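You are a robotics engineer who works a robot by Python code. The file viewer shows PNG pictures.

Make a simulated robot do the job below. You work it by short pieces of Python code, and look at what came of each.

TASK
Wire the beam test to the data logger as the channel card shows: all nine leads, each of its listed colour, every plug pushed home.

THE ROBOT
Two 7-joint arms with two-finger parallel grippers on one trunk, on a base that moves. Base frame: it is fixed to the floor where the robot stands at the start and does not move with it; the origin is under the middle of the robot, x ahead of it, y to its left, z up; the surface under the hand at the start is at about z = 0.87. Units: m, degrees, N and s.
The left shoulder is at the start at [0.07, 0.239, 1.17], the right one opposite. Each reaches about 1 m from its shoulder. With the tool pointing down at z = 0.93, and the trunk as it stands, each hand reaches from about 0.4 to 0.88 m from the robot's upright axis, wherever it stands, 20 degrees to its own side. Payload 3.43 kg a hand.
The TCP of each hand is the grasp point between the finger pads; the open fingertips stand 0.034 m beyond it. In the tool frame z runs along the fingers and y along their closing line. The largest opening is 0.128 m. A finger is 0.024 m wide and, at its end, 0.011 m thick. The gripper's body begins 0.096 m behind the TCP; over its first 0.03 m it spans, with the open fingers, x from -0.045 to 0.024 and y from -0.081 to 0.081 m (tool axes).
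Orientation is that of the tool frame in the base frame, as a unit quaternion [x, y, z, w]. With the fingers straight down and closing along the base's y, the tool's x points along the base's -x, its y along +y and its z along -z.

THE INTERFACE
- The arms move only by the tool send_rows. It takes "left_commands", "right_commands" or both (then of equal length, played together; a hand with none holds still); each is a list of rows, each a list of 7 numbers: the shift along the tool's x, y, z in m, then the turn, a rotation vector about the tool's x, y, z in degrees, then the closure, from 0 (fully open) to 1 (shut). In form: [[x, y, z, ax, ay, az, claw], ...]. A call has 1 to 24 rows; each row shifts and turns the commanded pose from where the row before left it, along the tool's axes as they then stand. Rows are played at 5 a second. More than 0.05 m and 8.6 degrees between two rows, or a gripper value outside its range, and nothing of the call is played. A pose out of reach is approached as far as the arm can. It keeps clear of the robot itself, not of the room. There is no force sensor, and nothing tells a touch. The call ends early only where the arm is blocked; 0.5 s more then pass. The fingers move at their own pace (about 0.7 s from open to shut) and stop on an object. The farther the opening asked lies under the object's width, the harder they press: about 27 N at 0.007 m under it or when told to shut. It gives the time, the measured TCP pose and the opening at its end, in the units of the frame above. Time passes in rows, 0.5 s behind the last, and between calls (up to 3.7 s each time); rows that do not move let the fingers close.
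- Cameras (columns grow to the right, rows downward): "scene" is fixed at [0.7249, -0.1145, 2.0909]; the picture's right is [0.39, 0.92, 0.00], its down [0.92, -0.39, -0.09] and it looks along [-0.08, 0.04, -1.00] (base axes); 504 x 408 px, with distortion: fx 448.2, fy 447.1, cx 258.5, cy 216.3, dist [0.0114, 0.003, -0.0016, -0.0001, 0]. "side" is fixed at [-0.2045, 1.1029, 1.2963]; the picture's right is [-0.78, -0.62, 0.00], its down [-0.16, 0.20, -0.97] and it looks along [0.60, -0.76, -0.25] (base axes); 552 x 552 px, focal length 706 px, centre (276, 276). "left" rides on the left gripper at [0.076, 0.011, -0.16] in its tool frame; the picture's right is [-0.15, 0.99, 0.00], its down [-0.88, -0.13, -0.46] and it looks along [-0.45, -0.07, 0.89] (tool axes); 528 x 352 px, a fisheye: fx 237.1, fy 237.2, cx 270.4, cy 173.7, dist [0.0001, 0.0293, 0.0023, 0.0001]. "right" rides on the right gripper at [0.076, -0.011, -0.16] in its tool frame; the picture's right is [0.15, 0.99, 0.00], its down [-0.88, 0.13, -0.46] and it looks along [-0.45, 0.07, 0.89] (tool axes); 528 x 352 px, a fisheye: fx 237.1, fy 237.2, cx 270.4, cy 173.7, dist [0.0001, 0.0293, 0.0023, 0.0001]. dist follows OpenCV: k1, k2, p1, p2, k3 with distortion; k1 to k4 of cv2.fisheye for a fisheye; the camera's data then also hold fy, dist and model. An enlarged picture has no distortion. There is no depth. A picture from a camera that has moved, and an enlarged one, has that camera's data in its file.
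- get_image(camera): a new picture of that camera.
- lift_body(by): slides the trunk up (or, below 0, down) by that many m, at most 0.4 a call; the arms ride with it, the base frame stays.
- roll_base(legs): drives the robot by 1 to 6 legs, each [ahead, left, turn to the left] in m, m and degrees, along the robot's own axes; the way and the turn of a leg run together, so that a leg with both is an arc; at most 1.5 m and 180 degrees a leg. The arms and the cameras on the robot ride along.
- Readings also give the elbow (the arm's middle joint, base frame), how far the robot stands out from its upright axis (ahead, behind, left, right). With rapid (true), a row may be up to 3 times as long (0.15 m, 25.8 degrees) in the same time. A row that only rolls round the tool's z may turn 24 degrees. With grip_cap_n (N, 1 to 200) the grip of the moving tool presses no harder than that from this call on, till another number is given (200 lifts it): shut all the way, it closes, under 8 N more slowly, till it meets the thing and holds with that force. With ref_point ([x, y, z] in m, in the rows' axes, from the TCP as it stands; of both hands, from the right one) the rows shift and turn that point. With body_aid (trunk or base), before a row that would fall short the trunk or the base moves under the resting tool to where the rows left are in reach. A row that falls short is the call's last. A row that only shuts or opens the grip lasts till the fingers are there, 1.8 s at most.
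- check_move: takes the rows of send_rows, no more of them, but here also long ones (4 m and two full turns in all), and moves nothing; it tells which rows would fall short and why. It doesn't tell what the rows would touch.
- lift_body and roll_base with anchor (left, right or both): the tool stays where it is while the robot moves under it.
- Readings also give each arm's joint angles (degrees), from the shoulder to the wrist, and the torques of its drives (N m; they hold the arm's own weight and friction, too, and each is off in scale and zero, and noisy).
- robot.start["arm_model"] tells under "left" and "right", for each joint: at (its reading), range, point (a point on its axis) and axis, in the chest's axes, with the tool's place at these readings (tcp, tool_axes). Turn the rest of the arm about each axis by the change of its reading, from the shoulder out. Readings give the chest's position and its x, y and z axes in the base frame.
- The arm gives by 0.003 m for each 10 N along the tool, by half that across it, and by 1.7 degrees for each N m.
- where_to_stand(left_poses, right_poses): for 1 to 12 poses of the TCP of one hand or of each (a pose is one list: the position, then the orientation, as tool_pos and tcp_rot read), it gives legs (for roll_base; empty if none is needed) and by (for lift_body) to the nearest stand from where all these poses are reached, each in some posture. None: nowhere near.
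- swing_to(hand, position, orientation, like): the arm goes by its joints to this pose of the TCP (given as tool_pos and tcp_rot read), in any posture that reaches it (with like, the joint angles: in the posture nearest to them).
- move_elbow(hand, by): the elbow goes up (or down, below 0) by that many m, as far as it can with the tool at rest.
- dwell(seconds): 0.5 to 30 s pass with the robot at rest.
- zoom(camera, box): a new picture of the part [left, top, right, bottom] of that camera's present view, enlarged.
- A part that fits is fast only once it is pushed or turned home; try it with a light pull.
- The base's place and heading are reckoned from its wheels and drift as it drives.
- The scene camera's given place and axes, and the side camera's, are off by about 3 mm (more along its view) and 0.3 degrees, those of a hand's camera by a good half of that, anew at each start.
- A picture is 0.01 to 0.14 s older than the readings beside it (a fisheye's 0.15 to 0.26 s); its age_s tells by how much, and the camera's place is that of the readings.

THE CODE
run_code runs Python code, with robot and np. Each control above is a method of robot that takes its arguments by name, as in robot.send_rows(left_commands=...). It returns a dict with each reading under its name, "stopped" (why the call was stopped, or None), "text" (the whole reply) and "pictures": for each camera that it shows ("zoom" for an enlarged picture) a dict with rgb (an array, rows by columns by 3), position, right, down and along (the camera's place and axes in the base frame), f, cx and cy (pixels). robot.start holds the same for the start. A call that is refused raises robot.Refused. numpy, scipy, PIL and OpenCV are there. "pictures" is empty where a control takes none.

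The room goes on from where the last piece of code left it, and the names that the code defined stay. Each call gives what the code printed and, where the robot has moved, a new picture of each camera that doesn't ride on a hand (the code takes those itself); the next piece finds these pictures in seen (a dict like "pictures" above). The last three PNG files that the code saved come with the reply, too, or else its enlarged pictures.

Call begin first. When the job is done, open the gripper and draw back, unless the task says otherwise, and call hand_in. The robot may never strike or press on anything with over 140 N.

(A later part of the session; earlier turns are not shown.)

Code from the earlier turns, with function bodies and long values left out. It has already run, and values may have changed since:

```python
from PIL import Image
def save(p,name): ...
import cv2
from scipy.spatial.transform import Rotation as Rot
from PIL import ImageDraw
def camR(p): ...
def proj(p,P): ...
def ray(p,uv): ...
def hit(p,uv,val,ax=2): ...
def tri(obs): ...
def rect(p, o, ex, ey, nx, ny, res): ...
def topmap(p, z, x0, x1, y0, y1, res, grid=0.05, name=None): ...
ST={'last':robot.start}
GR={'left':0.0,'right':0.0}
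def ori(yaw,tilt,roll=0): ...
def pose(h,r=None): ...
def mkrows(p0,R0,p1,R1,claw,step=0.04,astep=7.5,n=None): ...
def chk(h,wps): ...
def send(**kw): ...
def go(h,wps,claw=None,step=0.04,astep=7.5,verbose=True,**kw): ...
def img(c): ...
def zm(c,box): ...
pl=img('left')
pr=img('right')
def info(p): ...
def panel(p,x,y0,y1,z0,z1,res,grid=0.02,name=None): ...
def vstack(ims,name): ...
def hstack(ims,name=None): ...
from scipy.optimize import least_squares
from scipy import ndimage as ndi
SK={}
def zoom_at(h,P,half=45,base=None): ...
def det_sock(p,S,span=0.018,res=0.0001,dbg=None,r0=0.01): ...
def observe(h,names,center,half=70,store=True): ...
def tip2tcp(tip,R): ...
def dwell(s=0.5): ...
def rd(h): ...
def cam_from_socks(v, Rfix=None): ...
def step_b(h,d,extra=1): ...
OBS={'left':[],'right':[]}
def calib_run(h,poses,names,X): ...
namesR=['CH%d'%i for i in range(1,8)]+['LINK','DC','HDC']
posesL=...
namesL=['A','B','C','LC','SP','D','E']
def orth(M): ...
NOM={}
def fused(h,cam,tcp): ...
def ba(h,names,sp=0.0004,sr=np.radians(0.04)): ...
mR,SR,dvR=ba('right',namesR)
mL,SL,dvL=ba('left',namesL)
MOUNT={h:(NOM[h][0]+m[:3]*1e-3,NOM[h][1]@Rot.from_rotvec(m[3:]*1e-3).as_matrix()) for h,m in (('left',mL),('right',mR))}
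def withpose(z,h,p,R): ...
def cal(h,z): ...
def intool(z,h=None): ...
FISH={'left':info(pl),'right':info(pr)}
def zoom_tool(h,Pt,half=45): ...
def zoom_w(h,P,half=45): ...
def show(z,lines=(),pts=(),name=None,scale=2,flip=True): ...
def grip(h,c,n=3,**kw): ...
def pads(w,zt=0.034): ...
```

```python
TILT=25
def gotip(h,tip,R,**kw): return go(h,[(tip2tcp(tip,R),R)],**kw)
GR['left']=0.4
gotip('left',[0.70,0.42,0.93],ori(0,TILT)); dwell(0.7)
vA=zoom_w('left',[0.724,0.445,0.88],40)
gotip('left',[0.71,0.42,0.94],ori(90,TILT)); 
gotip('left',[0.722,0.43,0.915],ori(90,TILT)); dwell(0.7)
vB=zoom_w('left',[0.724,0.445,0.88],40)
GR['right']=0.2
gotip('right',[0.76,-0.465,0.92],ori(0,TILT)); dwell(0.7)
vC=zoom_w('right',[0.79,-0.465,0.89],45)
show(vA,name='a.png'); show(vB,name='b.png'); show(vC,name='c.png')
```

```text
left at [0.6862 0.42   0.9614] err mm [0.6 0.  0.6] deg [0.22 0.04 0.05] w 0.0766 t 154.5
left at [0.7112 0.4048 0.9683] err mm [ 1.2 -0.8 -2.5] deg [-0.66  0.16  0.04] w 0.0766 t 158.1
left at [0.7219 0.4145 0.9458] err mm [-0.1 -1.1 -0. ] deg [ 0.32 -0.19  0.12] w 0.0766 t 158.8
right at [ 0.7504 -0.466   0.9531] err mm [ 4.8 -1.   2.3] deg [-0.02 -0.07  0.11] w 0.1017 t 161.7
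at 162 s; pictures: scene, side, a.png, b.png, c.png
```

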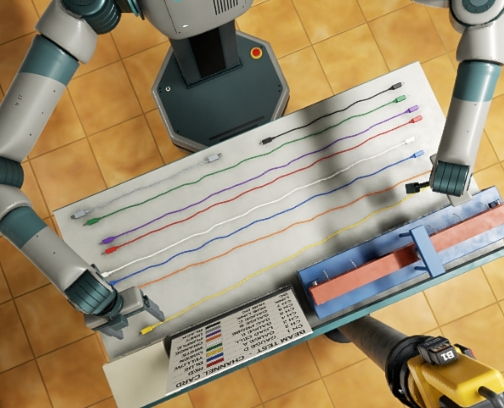

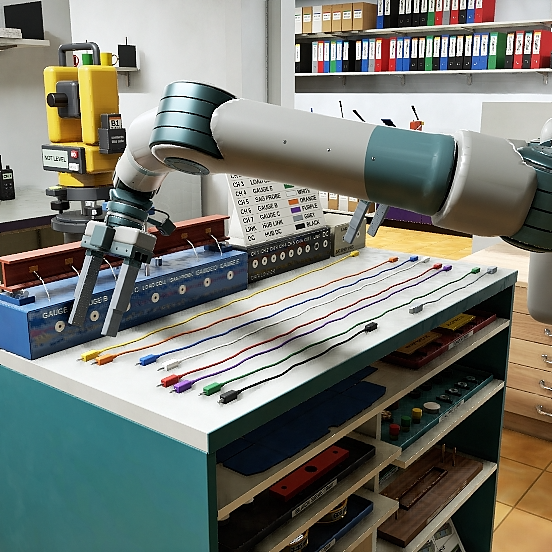

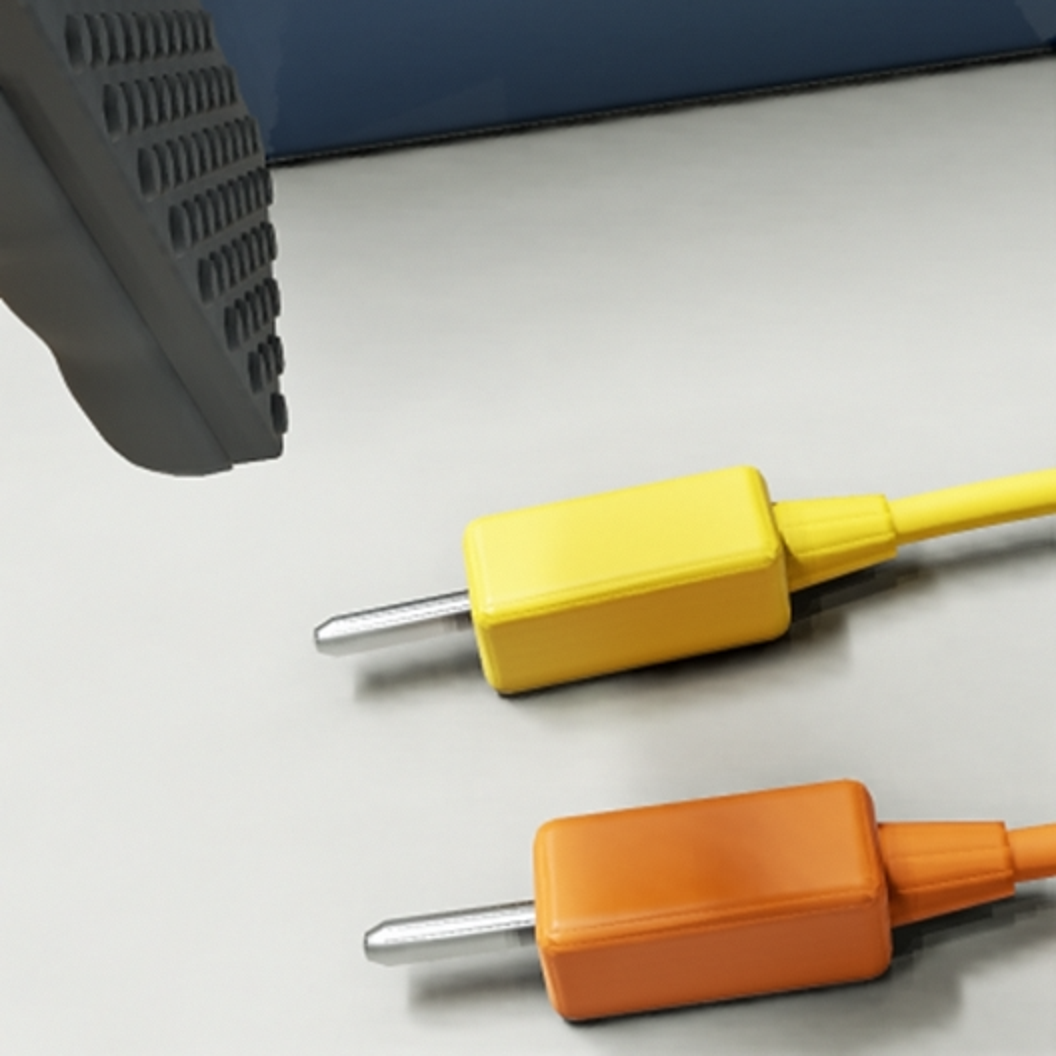

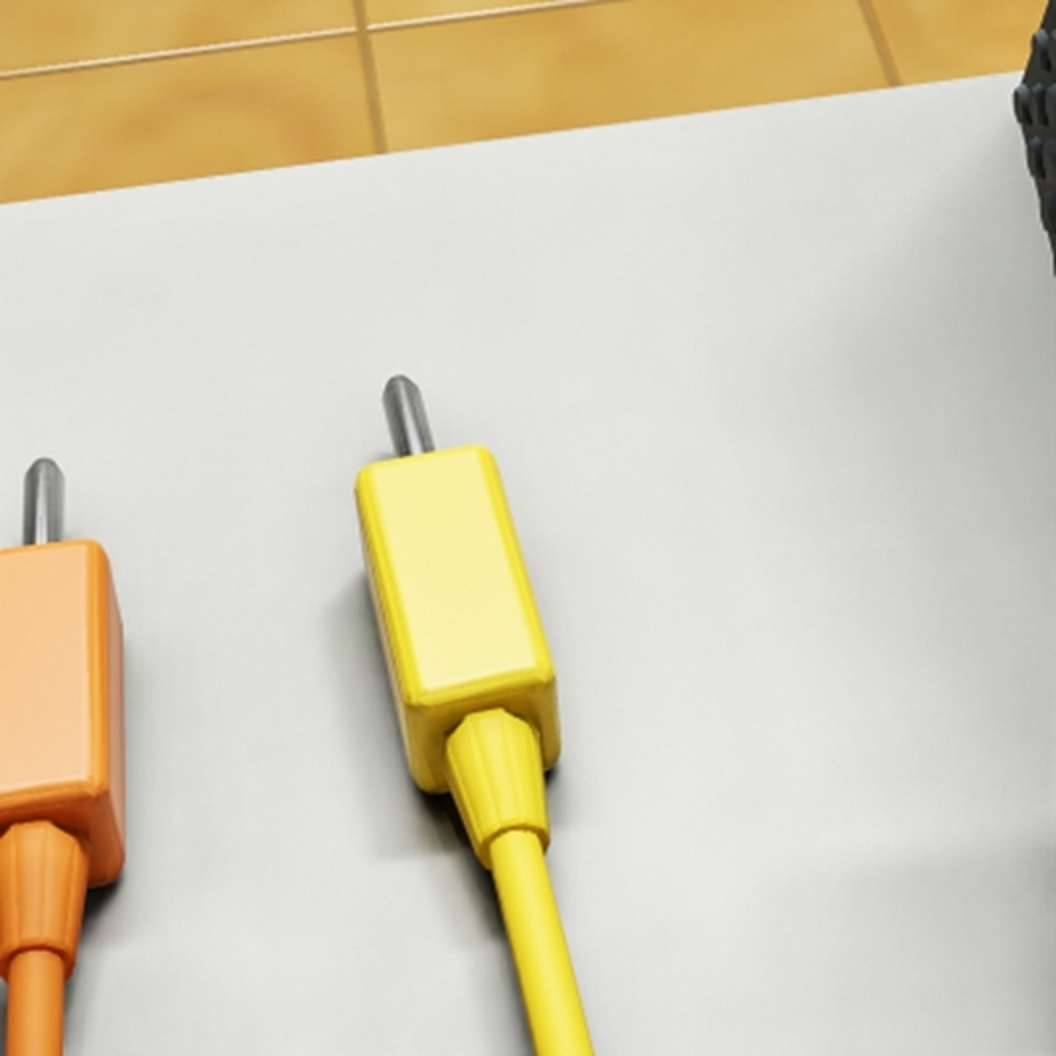

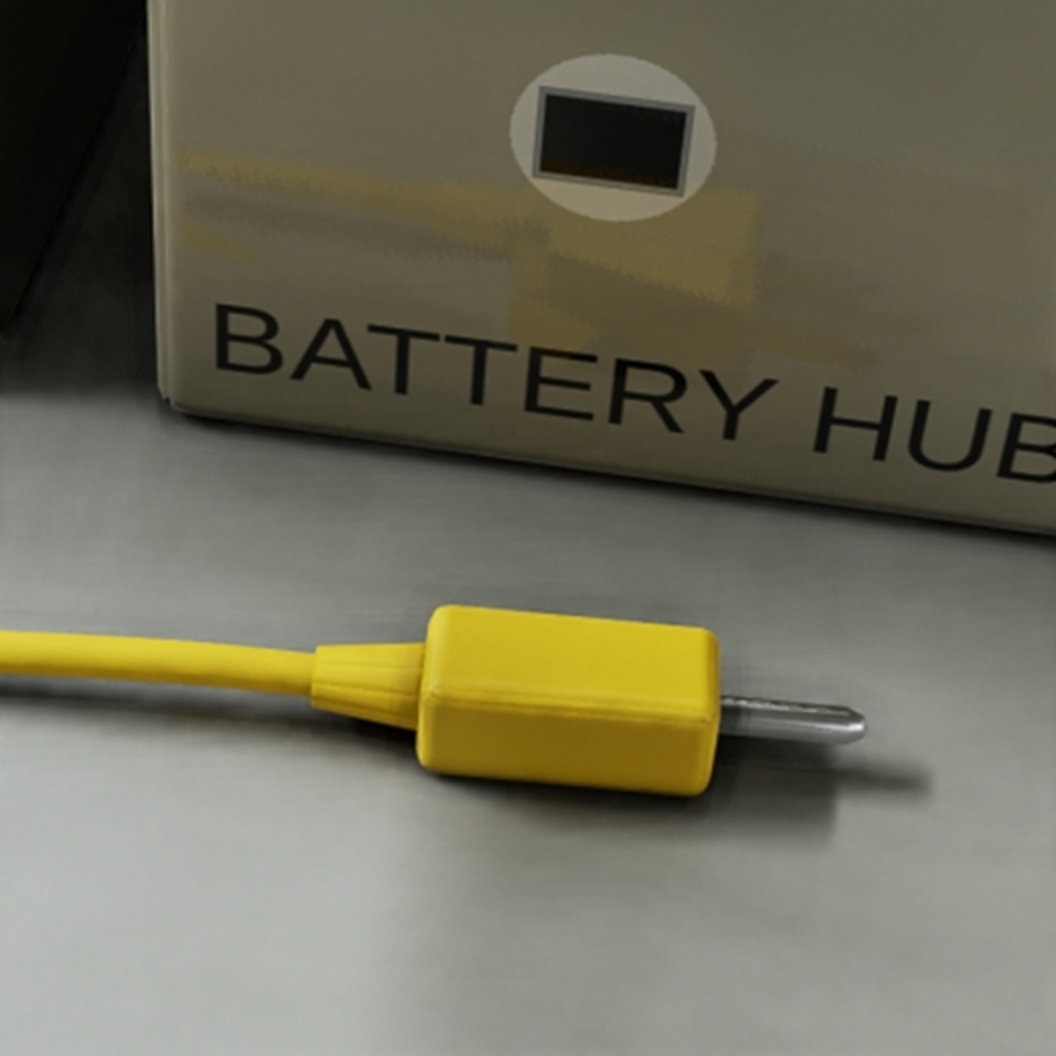

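```python
from scipy.spatial import ConvexHull
def dp(x,y,n=528,s=2): return np.array([(n*s-1-x+0.5)/s-0.5,(n*s-1-y+0.5)/s-0.5])
T1=tri([(vA,dp(316,640)),(vB,dp(400,381))]); T2=tri([(vA,dp(893,520)),(vB,dp(517,842))]); T3=tri([(vA,dp(365,944)),(vB,dp(44,464))])
print(T1,T2,T3,np.linalg.norm(T1[0]-T2[0]))
# plug frame: origin at centre of body's front face, x along pin, z up
def fib(n):
    i=np.arange(n)+0.5; ph=np.arccos(1-2*i/n); th=np.pi*(1+5**.5)*i
    return np.vstack([np.stack([np.cos(th)*np.sin(ph),np.sin(th)*np.sin(ph),np.cos(ph)],1),np.eye(3),-np.eye(3)])
SPH=fib(60)
def rbox(x0,x1,W,H,r):
    c=np.array([[x,y,z] for x in(x0+r,x1-r) for y in(-W/2+r,W/2-r) for z in(-H/2+r,H/2-r)])
    return (c[:,None]+r*SPH[None]).reshape(-1,3)
def ring(x,r,n=24):
    a=np.linspace(0,2*np.pi,n,endpoint=False); return np.stack([np.full(n,x),r*np.cos(a),r*np.sin(a)],1)
def parts(M):
    body=rbox(-M['L'],0,M['W'],M['H'],M['r'])
    if M.get('kind')=='usb':
        pin=np.vstack([[[x,s*w/2,t*hh/2] for s in(-1,1) for t in(-1,1)] for x,w,hh in[(0,M['pw'],M['ph']),(M['Lp']-M['tl'],M['pw'],M['ph']),(M['Lp'],M['pw']-2*M['tc'],M['ph']-2*M['tc'])]])
    else: pin=np.vstack([ring(0,M['rp']),ring(M['Lp']-M['tl'],M['rp']),ring(M['Lp'],M['rt'])])
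    boot=np.vstack([ring(-M['L'],M['rb0']),ring(-M['L']-M['Lb'],M['rb1'])])
    return [body,pin,boot]
def hulls(z,M,o,R,PP=None):
    out=[]
    for V in (PP or parts(M)):
        uv=proj(z,o+V@R.T); out.append(uv[ConvexHull(uv).vertices])
    return out
def sdist(Hh,pts):
    a=Hh; b=np.roll(Hh,-1,0); e=b-a; n=np.stack([e[:,1],-e[:,0]],1); n/=np.linalg.norm(n,axis=1)[:,None]+1e-12
    return ((pts[:,None,:]-a[None])*n[None]).sum(2).max(1)
def samples(Hh,sp=3.0):
    a=Hh; b=np.roll(Hh,-1,0); e=b-a; l=np.linalg.norm(e,axis=1); c=np.r_[0,np.cumsum(l)]
    s=np.arange(0,c[-1],sp); k=np.searchsorted(c,s,side='right')-1
    P=a[k]+e[k]*((s-c[k])/l[k])[:,None]; n=np.stack([e[k,1],-e[k,0]],1)/l[k][:,None]
    return P,n
def edgepts(z,Hs,rng_px,occ=(),use=(0,1,2)):
    if 'gs' not in z: z['gs']=[ndi.gaussian_filter(z['rgb'][...,c].astype(float),0.8) for c in range(3)]
    out=[]
    for i,Hh in enumerate(Hs):
        if i not in use: out.append(np.zeros((0,2))); continue
        P,n=samples(Hh,3.0 if i!=1 else 1.5); ok=np.ones(len(P),bool)
        for j,H2 in enumerate(Hs):
            if j!=i: ok&=sdist(H2,P)>2.5
        for H2 in occ: ok&=sdist(H2,P)>3
        Hi,Wi=z['rgb'].shape[:2]; ok&=(P[:,0]>3)&(P[:,0]<Wi-4)&(P[:,1]>3)&(P[:,1]<Hi-4)
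        P=P[ok]; n=n[ok]
        if len(P)==0: out.append(np.zeros((0,2))); continue
        t=np.arange(-rng_px,rng_px+.01,0.25); X=P[:,0,None]+n[:,0,None]*t; Y=P[:,1,None]+n[:,1,None]*t
        g=np.sqrt(sum(np.gradient(ndi.map_coordinates(c,[Y,X],order=3,mode='nearest',prefilter=False),axis=1)**2 for c in z['gs']))*4
        g=g*np.exp(-0.5*(t/(1.2*rng_px))**2)
        k=g.argmax(1); good=(g.max(1)>3)&(k>0)&(k<len(t)-1)
        out.append((P+n*t[k][:,None])[good])
    return out
def plugR(yaw,pitch=0,roll=0): return Rot.from_euler('ZYX',[yaw,-pitch,roll],degrees=True).as_matrix()
def drawfit(z,Hs,E=None,name=None,scale=2,extra=(),crop=None):
    I=Image.fromarray(z['rgb']).resize((z['rgb'].shape[1]*scale,z['rgb'].shape[0]*scale),Image.BICUBIC); d=ImageDraw.Draw(I)
    for Hh in Hs:
        q=(np.vstack([Hh,Hh[:1]])+.5)*scale-.5; d.line([tuple(a) for a in q],fill=(255,0,255))
    for L,col in extra:
        q=(proj(z,np.array(L))+.5)*scale-.5; d.line([tuple(a) for a in q],fill=col)
    if E is not None:
        for e in E:
            for u,v in (e+.5)*scale-.5: d.point([u,v],fill=(0,255,0))
    I=I.rotate(180)
    if name: I.save(name)
    return I
BAN=dict(L=0.028,W=0.013,H=0.013,r=0.0015,rp=0.002,Lp=0.015,tl=0.002,rt=0.001,rb0=0.004,rb1=0.0025,Lb=0.010)
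d=T1[0]-T2[0]; yaw=np.degrees(np.arctan2(d[1],d[0])); o=T1[0]-d/np.linalg.norm(d)*0.015
keys=['L','W','H','r','rp','Lp','rb0','rb1','Lb']
x=np.r_[o*1000,yaw,[BAN[k]*1000 for k in keys],0,0,0]
def unp(x):
    M=dict(BAN); M.update({k:v/1000 for k,v in zip(keys,x[4:13])}); return M,x[:3]/1000,plugR(x[3])
for rg in [10,6,4,3,2.5]:
    M,o,R=unp(x); Es=[edgepts(vA,hulls(vA,M,o,R),rg),edgepts(vB,hulls(vB,M,o+x[13:]/1000,R),rg)]
    def f(x):
        M,o,R=unp(x); r=[x[13:]/0.6]
        for z,E,dd in zip((vA,vB),Es,(0,x[13:]/1000)):
            r+=[sdist(Hh,e)*2 for Hh,e in zip(hulls(z,M,o+dd,R),E) if len(e)]
        return np.concatenate(r)
    x=least_squares(f,x,loss='soft_l1',f_scale=1.0,diff_step=None).x
print(x); M,o,R=unp(x); print({k:round(M[k]*1000,2) for k in keys})
drawfit(vA,hulls(vA,M,o,R),Es[0],'a.png'); drawfit(vB,hulls(vB,M,o+x[13:]/1000,R),Es[1],'b.png')
```

```text
(array([0.7154, 0.4655, 0.8766]), [array([0.2, 0.3]), array([ 0.2, -0.3])]) (array([0.719 , 0.4148, 0.8772]), [array([0.6, 0.6]), array([ 0.5, -0.9])]) (array([0.6845, 0.4613, 0.8768]), [array([-0.4, -0.5]), array([-0.3,  0.5])]) 0.0507887761520907
[715.9355 451.885  877.0045  93.9213  29.5407  11.9065  12.0205   2.113    1.689   13.5894   3.8263   0.4257  20.9551   0.2494   0.5101  -0.9638]
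{'L': np.float64(29.54), 'W': np.float64(11.91), 'H': np.float64(12.02), 'r': np.float64(2.11), 'rp': np.float64(1.69), 'Lp': np.float64(13.59), 'rb0': np.float64(3.83), 'rb1': np.float64(0.43), 'Lb': np.float64(20.96)}
at 162 s; pictures: a.png, b.png
```

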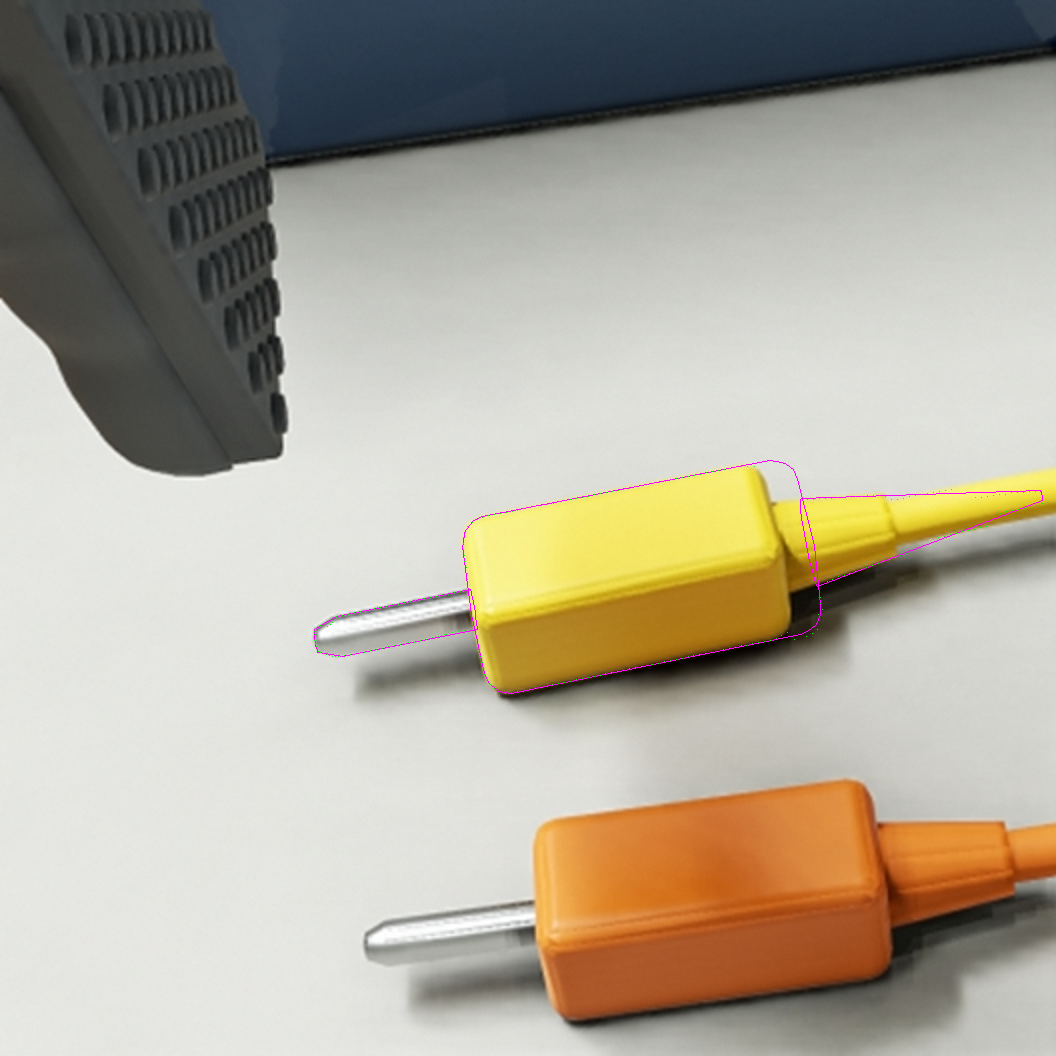

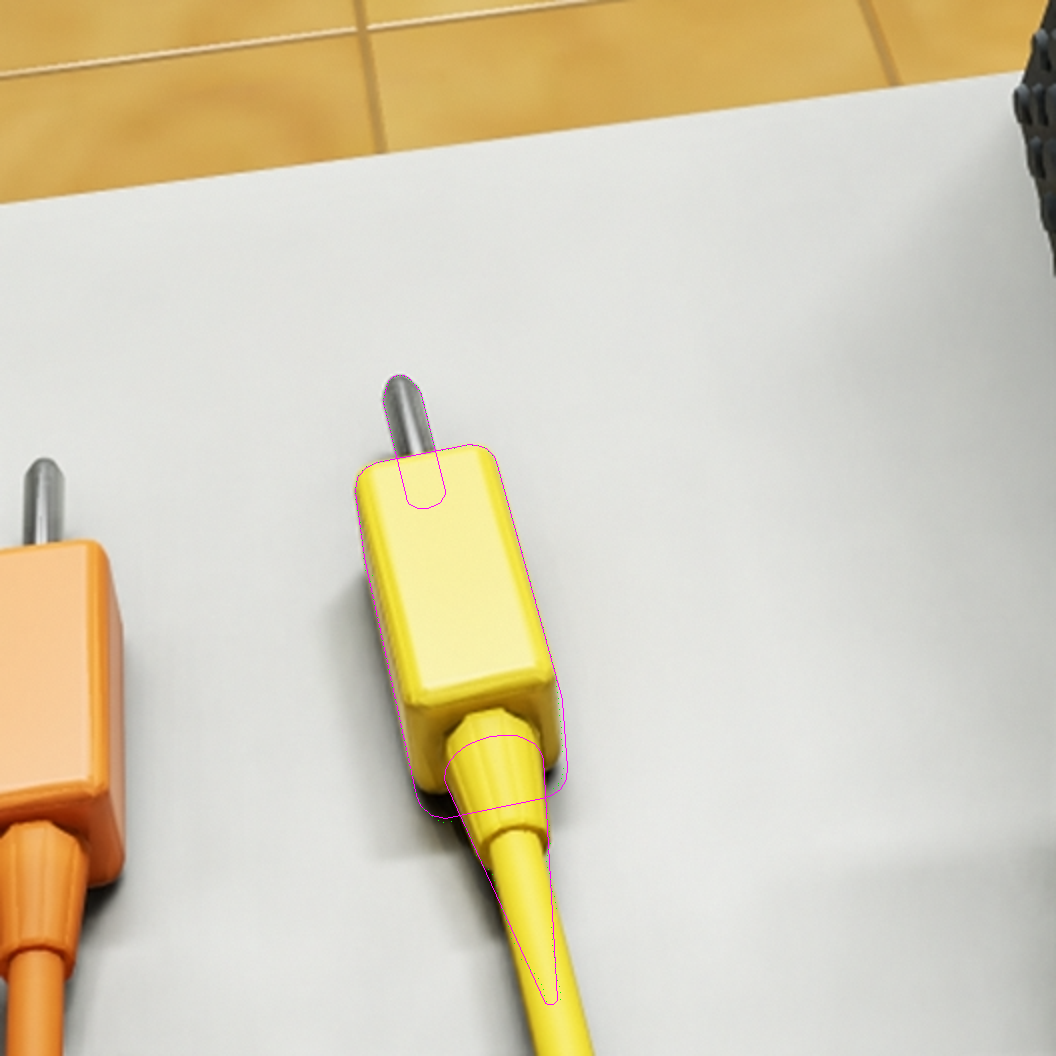

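```python
x[4]=27;x[7]=1.5;x[10]=4;x[11]=2.5;x[12]=10.2
x0=x.copy()
for rg in [4,3,2.5,2]:
    M,o,R=unp(x); Es=[edgepts(vA,hulls(vA,M,o,R),rg),edgepts(vB,hulls(vB,M,o+x[13:]/1000,R),rg)]
    def f(x):
        M,o,R=unp(x); r=[x[13:]/0.6,(x[10:13]-x0[10:13])*5]
        for z,E,dd in zip((vA,vB),Es,(0,x[13:]/1000)):
            r+=[sdist(Hh,e)*2 for Hh,e in zip(hulls(z,M,o+dd,R),E) if len(e)]
        return np.concatenate(r)
    x=least_squares(f,x,loss='soft_l1',f_scale=1.0).x
print(x); M,o,R=unp(x); print({k:round(float(M[k])*1000,2) for k in keys})
drawfit(vA,hulls(vA,M,o,R),Es[0],'a.png'); drawfit(vB,hulls(vB,M,o+x[13:]/1000,R),Es[1],'b.png')
print(hit(vC,dp(865,725),0.877),hit(vC,dp(315,677),0.877), hit(vC,dp(700,490),0.814,0), det_sock(vC,SK['HLINK'],span=0.013))
```

```text
[716.2778 451.9253 876.6099  93.9427  26.9152  11.9052  11.9086   1.9758   1.6916  13.6564   4.0052   2.758   10.052   -0.0933   0.0681  -0.2466]
{'L': 26.92, 'W': 11.91, 'H': 11.91, 'r': 1.98, 'rp': 1.69, 'Lp': 13.66, 'rb0': 4.01, 'rb1': 2.76, 'Lb': 10.05}
[ 0.7817 -0.4971  0.877 ] [ 0.7778 -0.4468  0.877 ] [ 0.814  -0.4799  0.8722] {'P': array([ 0.814 , -0.4731,  0.9218]), 'uv': array([185.2265, 482.1099]), 'r': np.float64(0.009363321738663385), 'inl': np.float64(0.2), 'ell': array([ 0.0002, -0.0001])}
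at 162 s; pictures: a.png, b.png
```

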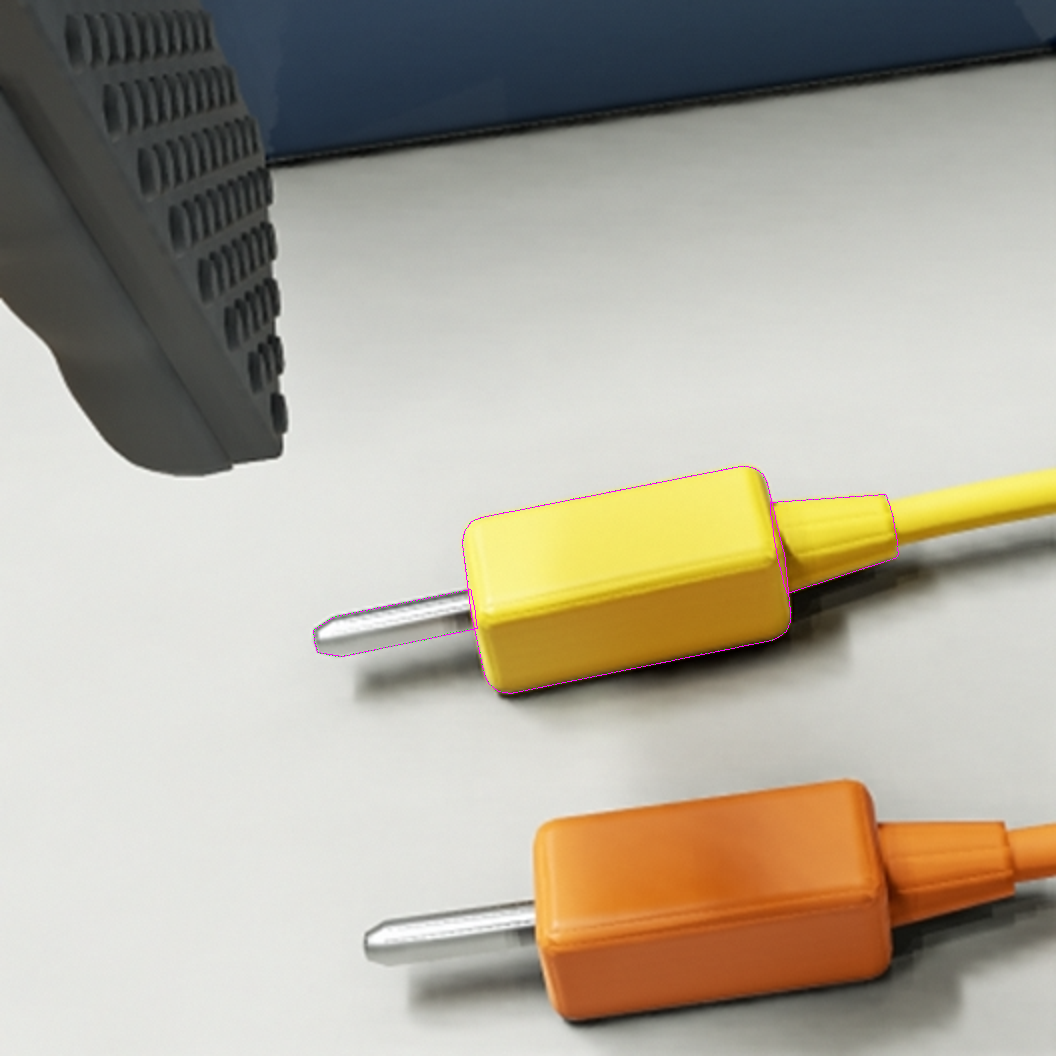

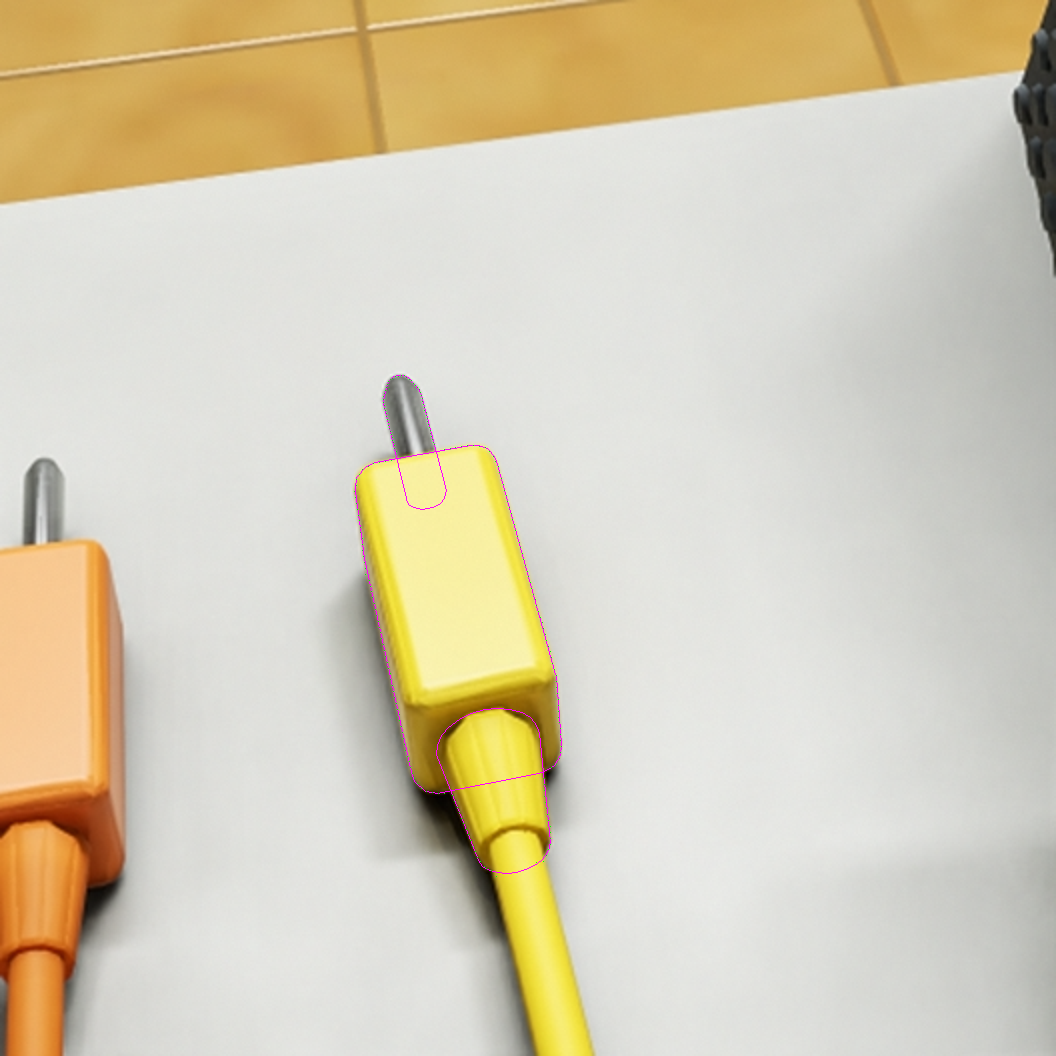

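```python
BAN=dict(L=0.027,W=0.012,H=0.012,r=0.002,rp=0.0017,Lp=0.0137,tl=0.002,rt=0.001,rb0=0.004,rb1=0.00275,Lb=0.010)
ZT=0.871
def finger_occ(z,w):
    p,R=z['tool']; out=[]
    for s in(-1,1):
        for z0,z1,th in[(0.034,0.005,0.012),(0.009,-0.06,0.020)]:
            V=np.array([[x,s*y,zz] for x in(-0.0125,0.0125) for y in(w/2-0.0003,w/2+th) for zz in(z0,z1)])
            uv=proj(z,p+V@R.T); out.append(uv[ConvexHull(uv).vertices])
    return out
def width(h): return ST['last'][h+'_gripper_width']
def fit_table(z,M,o,yaw,w,rgs=(10,6,4,2.5,2),zfree=False,search=True):
    PP=parts(M); occ=finger_occ(z,w); z0=o[2]
    x=np.r_[np.asarray(o)*1000,yaw]
    if search:
        # coarse search on the colour-gradient picture
        g=np.sqrt(sum(ndi.gaussian_gradient_magnitude(z['rgb'][...,c].astype(float),1.5)**2 for c in range(3))); g=np.sqrt(np.minimum(g,25))
        for Hh in occ: cv2.fillConvexPoly(g,np.round(Hh).astype(np.int32),0)
        best=(-1,)
        for dy in np.arange(-12,12.1,2):
            Hs=hulls(z,M,np.asarray(o),plugR(yaw+dy),PP); pts=[]
            for i,Hh in enumerate(Hs):
                P,n=samples(Hh,2); ok=np.ones(len(P),bool)
                for j,H2 in enumerate(Hs):
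                    if j!=i: ok&=sdist(H2,P)>1
                pts.append(P[ok])
            pts=np.vstack(pts); m=70; mn=np.floor(pts.min(0)).astype(int); q=np.round(pts-mn).astype(int)
            T=np.zeros((q[:,1].max()+1,q[:,0].max()+1),np.float32); T[q[:,1],q[:,0]]=1
            gp=np.pad(g,400).astype(np.float32); sub=gp[mn[1]+400-m:mn[1]+400+T.shape[0]+m,mn[0]+400-m:mn[0]+400+T.shape[1]+m]
            c=cv2.matchTemplate(sub,T,cv2.TM_CCORR)/T.sum(); j,i=np.unravel_index(c.argmax(),c.shape)
            if c.max()>best[0]: best=(c.max(),dy,np.array([i-m,j-m]))
        cen=np.asarray(o)-plugR(yaw+best[1])[:,0]*0.012
        cen2=hit(z,proj(z,cen)+best[2],z0); x=np.r_[(cen2+plugR(yaw+best[1])[:,0]*0.012)*1000,yaw+best[1]]
        rgs=(5,4,2.5,2)
    for rg in rgs:
        E=edgepts(z,hulls(z,M,x[:3]/1000,plugR(x[3]),PP),rg,occ)
        def f(x): return np.concatenate([[(x[2]-z0*1000)/(3 if zfree else 0.02)]]+[sdist(Hh,e)*2 for Hh,e in zip(hulls(z,M,x[:3]/1000,plugR(x[3]),PP),E) if len(e)])
        s=least_squares(f,x,loss='cauchy',f_scale=1.0); x=s.x
    return x[:3]/1000,x[3],dict(E=E,H=hulls(z,M,x[:3]/1000,plugR(x[3]),PP),n=len(s.fun),inl=float((np.abs(s.fun)<2).mean()))
def claw_for(w): return 1-w/0.128
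BACK=0.0165
def grasp_tip(o,yaw,tilt,clear=0.002,back=None):
    d=plugR(yaw)[:,0]; t=np.asarray(o)-d*(back or BACK); t[2]=ZT+clear+0.012*np.sin(np.radians(tilt)); return t
PL={}
def look_plug(h,o,yaw,M=BAN,name='a.png',search=True,half=36):
    z=zoom_w(h,np.asarray(o)-plugR(yaw)[:,0]*0.012,half)
    o2,yaw2,inf=fit_table(z,M,np.array([o[0],o[1],ZT+M['H']/2]),yaw,width(h),search=search)
    drawfit(z,inf['H'],inf['E'],name); print('plug',o2,round(yaw2,1),'n',inf['n'],'inl',round(inf['inl'],2))
    return o2,yaw2,z
o=np.array([0.7163,0.4519,0.877]); yaw=93.9
GR['left']=claw_for(0.022)
gotip('left',grasp_tip(o,yaw,TILT)+[0,0,0.022],ori(yaw,TILT),step=0.01,astep=3); dwell(0.7)
o,yaw,z=look_plug('left',o,yaw)
o_,yaw_,inf=fit_table(z,BAN,o,yaw,width('left'),search=False,zfree=True,rgs=(2,2)); print(o_,yaw_)
```

```text
left at [0.7176 0.4223 0.9309] err mm [-0.8  1.2  0. ] deg [ 0.    0.09 -0.56] w 0.0222 t 163.4
plug [0.7173 0.4521 0.8765] 94.0 n 258 inl 0.98
[0.7173 0.4521 0.8765] 93.97749186333455
at 164 s; pictures: scene, side, a.png
```

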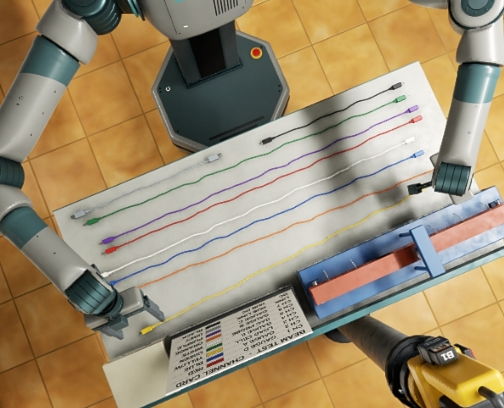

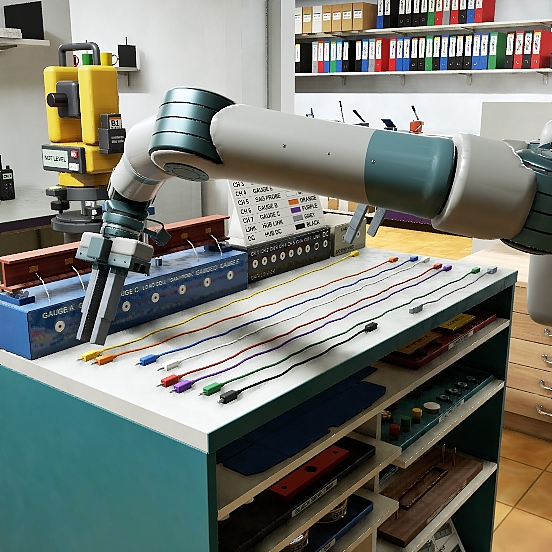

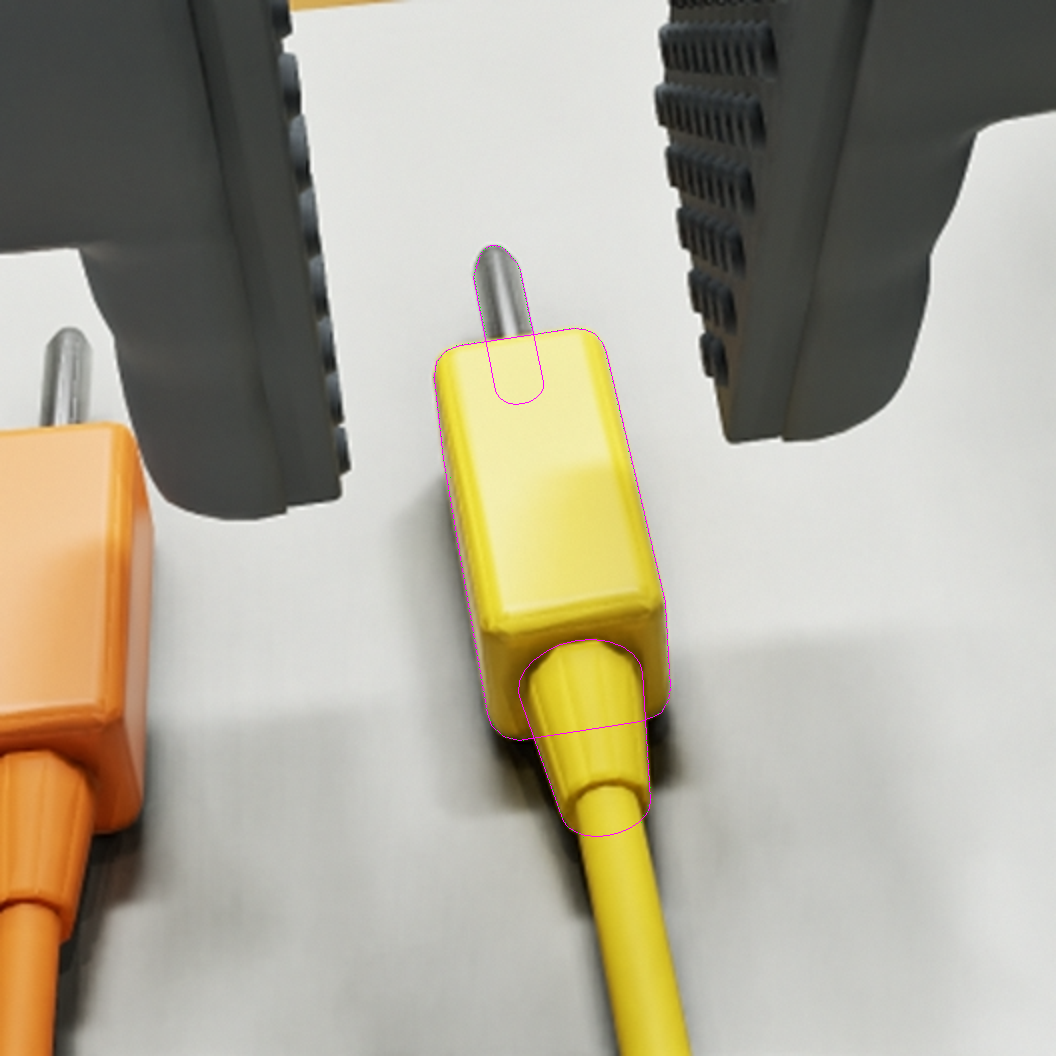

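```python
ZT=0.8706; BACK=0.015
def rel(h,d,w=(0,0,0),n=1,extra=1,about_tip=True,**kw):
    # base-frame shift d and base-frame turn w (deg) about the fingertips
    p,R=pose(h); R1=Rot.from_rotvec(np.radians(w)).as_matrix()@R
    p1=p+np.asarray(d,float)+(0.034*(R[:,2]-R1[:,2]) if about_tip else 0)
    rows=mkrows(p,R,p1,R1,GR[h],n=n)+[[0,0,0,0,0,0,GR[h]]]*extra
    return send(**{h+'_commands':rows},**kw)
def tipof(p,R): return p+0.034*R[:,2]
def fit_free(z,M,o,Rp,w,sig_t=(3,3,3),sig_r=(0.5,2,1),rgs=(5,3,2,2),use=(0,1,2),occ_extra=()):
    # 6-dof fit with priors in the plug's own axes (mm, deg); priors are not robustified
    PP=parts(M); occ=finger_occ(z,w)+list(occ_extra); x=np.zeros(6); sg=np.r_[sig_t,sig_r]
    def P(x): return o+Rp@x[:3]/1000, Rp@Rot.from_rotvec(np.radians(x[3:])).as_matrix()
    for rg in rgs:
        E=edgepts(z,hulls(z,M,*P(x),PP),rg,occ,use)
        def f(x):
            r=np.concatenate([sdist(Hh,e) for Hh,e in zip(hulls(z,M,*P(x),PP),E) if len(e)])/0.5
            return np.r_[x/sg,0.5*np.sign(r)*np.sqrt(np.log1p(r*r))]
        s=least_squares(f,x,diff_step=None,x_scale=1.0); x=s.x
    sd=np.sqrt(np.diag(np.linalg.inv(s.jac.T@s.jac)))
    return P(x)+(dict(E=E,H=hulls(z,M,*P(x),PP),x=x,sd=sd,n=len(s.fun)-6,inl=float((np.abs(s.fun[6:])<0.63).mean())),)
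def in_tool(z,o,Rp):
    p,R=z['tool']; return R.T@(o-p),R.T@Rp
def descend(h,o,yaw,tilt,M=BAN,name='a.png',back=None):
    tgt=grasp_tip(o,yaw,tilt,back=back); R=ori(yaw,tilt)
    gotip(h,tgt+[0,0,0.005],R,step=0.006,astep=2,verbose=False); dwell(0.5)
    for it in range(4):
        z=zoom_tool(h,[0,0,0.03],36)
        o2,Rp,inf=fit_free(z,M,o,plugR(yaw),width(h),sig_t=(3,3,0.5),sig_r=(0.1,0.1,3),rgs=(8,5,3,2))
        yaw2=np.degrees(np.arctan2(Rp[1,0],Rp[0,0]))
        t=grasp_tip(o2,yaw2,tilt,back=back); t[2]+=o2[2]-(ZT+M['H']/2)
        e=t-tipof(*z['tool']); el=Rp.T@e*1000
        print('  err along,side,up',np.round(el,1),'plug z',round(o2[2],4),'inl',round(inf['inl'],2),inf['n'])
        if inf['inl']<0.7: print('poor fit'); break
        if abs(el[0])<1.2 and abs(el[1])<1.2 and -0.7<el[2]<1.0: break
        if it<3: rel(h,e*[0.9,0.9,0.9],n=2); dwell(0.5)
    drawfit(z,inf['H'],inf['E'],name)
    return o2,Rp,z
o2,Rp,z=descend('left',o,yaw,TILT)
save(zm('side',[60,300,152,392]),'b.png')
```

```text
err along,side,up [-0.4 -0.4 -5.8] plug z 0.8759 inl 0.98 262
  err along,side,up [-0.2  0.3 -0.6] plug z 0.8756 inl 0.98 262
at 167 s; pictures: scene, side, a.png, b.png
```

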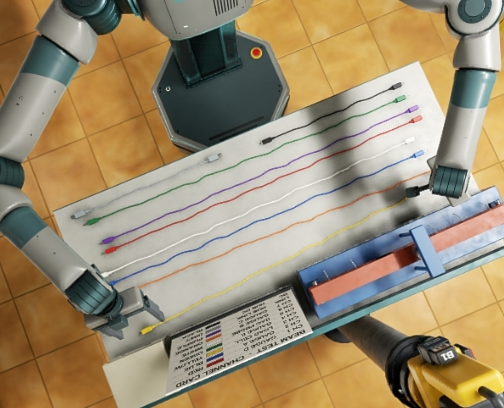

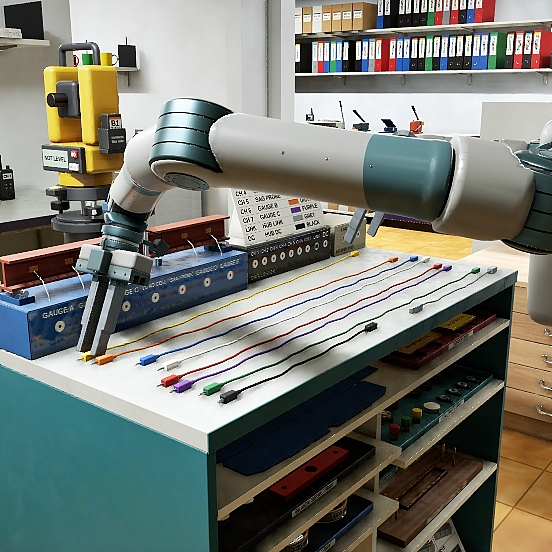

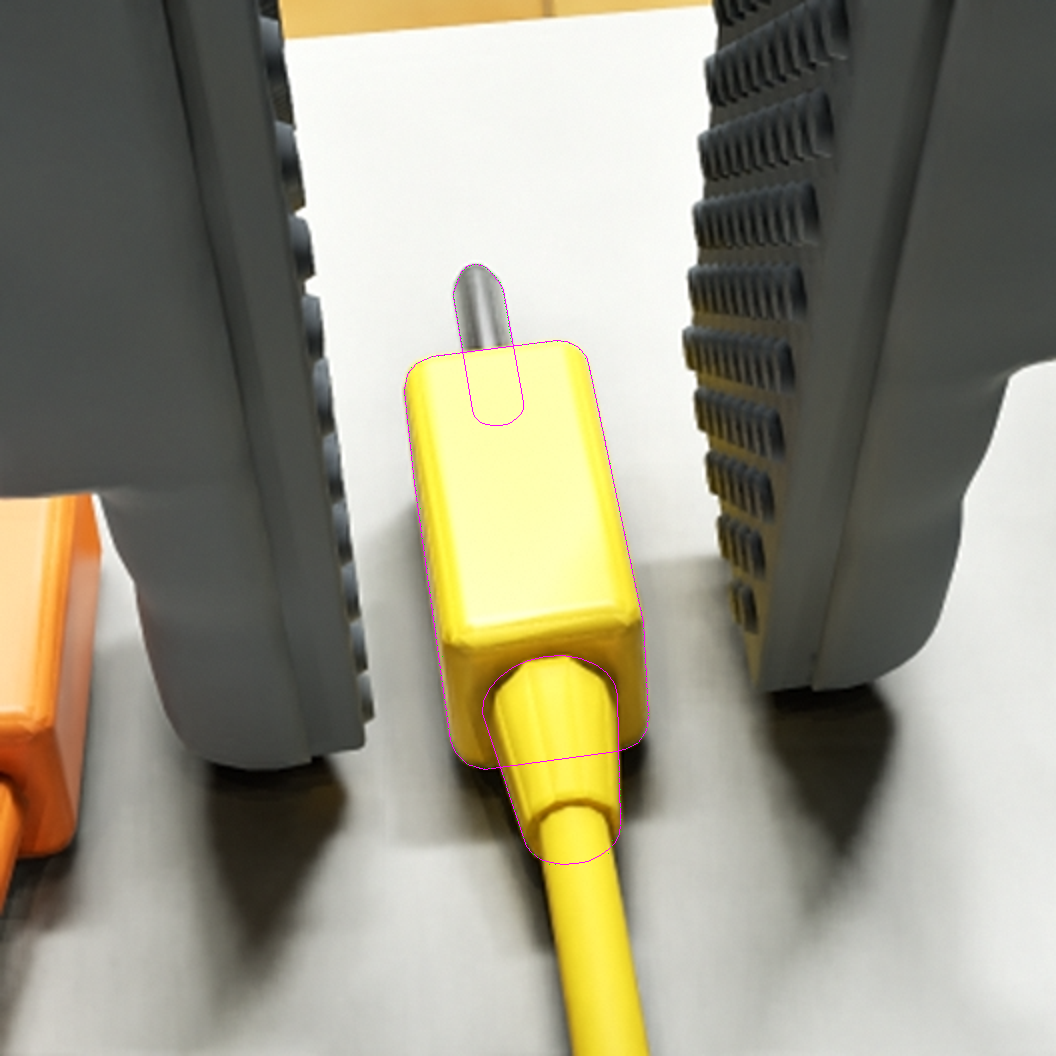

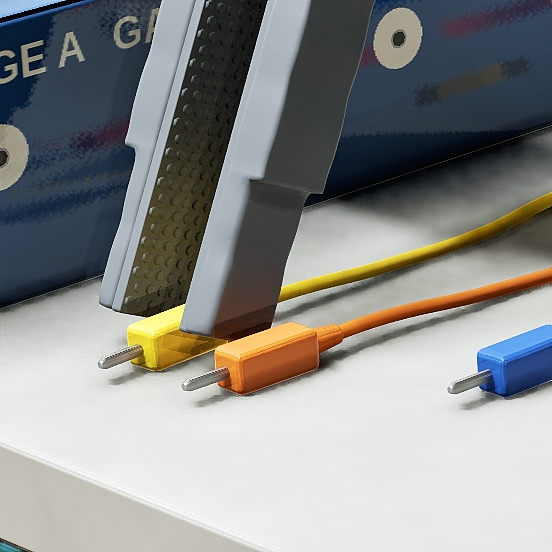

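```python
HOLD={}
def tool_pic(h,half=36,c=(-0.004,0,0.036)):
    return zoom_tool(h,c,half)
def refit_hand(h,name=None,sig_t=(2,1,1),sig_r=(0.5,2,1),z=None,rgs=(6,4,2,2),use=(0,1,2),store=True):
    z=z or tool_pic(h); p,R=z['tool']; H=HOLD[h]
    o,Rp,inf=fit_free(z,H['M'],p+R@H['o'],R@H['R'],width(h),sig_t,sig_r,rgs,use)
    ot,Rt=in_tool(z,o,Rp)
    if store: H['o'],H['R']=ot,Rt
    e=Rot.from_matrix(Rp).as_euler('ZYX',degrees=True)
    print('  in hand o',np.round(ot*1000,1),'dx',np.round(inf['x'],2),'sd',np.round(inf['sd'],2),'ypr',np.round(e*[1,-1,1],1),'inl',round(inf['inl'],2),inf['n'])
    if name: drawfit(z,inf['H'],inf['E'],name)
    return z,inf
def close_on(h,o2,Rp,z,M=BAN,name='a.png'):
    ot,Rt=in_tool(z,o2,Rp); ot[1]=0
    # the pads square the plug up
    xa=Rt[:,0].copy(); xa[1]=0; xa/=np.linalg.norm(xa); ya=np.array([0,1.,0]); Rt=np.stack([xa,ya,np.cross(xa,ya)],1)
    HOLD[h]=dict(o=ot,R=Rt,M=M)
    grip(h,claw_for(M['W']+0.002),2); w=grip(h,1.0,4); dwell(0.5); print('width',width(h))
    return refit_hand(h,name,sig_t=(1,1,0.5),sig_r=(0.5,1,1))
close_on('left',o2,Rp,z)
rel('left',[0,0,0.035],n=3); dwell(0.5)
refit_hand('left','b.png',sig_t=(0.7,0.5,0.5),sig_r=(0.3,1,0.5)); print(width('left'))
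save(zm('side',[60,280,152,372]),'c.png')
```

```text
width 0.0108
  in hand o [-12.7  -0.4  42. ] dx [ 0.1  -0.41 -0.19  0.11  0.29 -0.19] sd [0.36 0.03 0.32 0.43 0.21 0.05] ypr [94.1 -0.2  0.1] inl 0.98 121
  in hand o [-12.8  -0.4  42.1] dx [ 0.09  0.01 -0.07  0.04  0.01  0.09] sd [0.35 0.03 0.3  0.29 0.21 0.04] ypr [94.3 -0.3  0.1] inl 0.99 120
0.0108
at 172 s; pictures: scene, side, a.png, b.png, c.png
```

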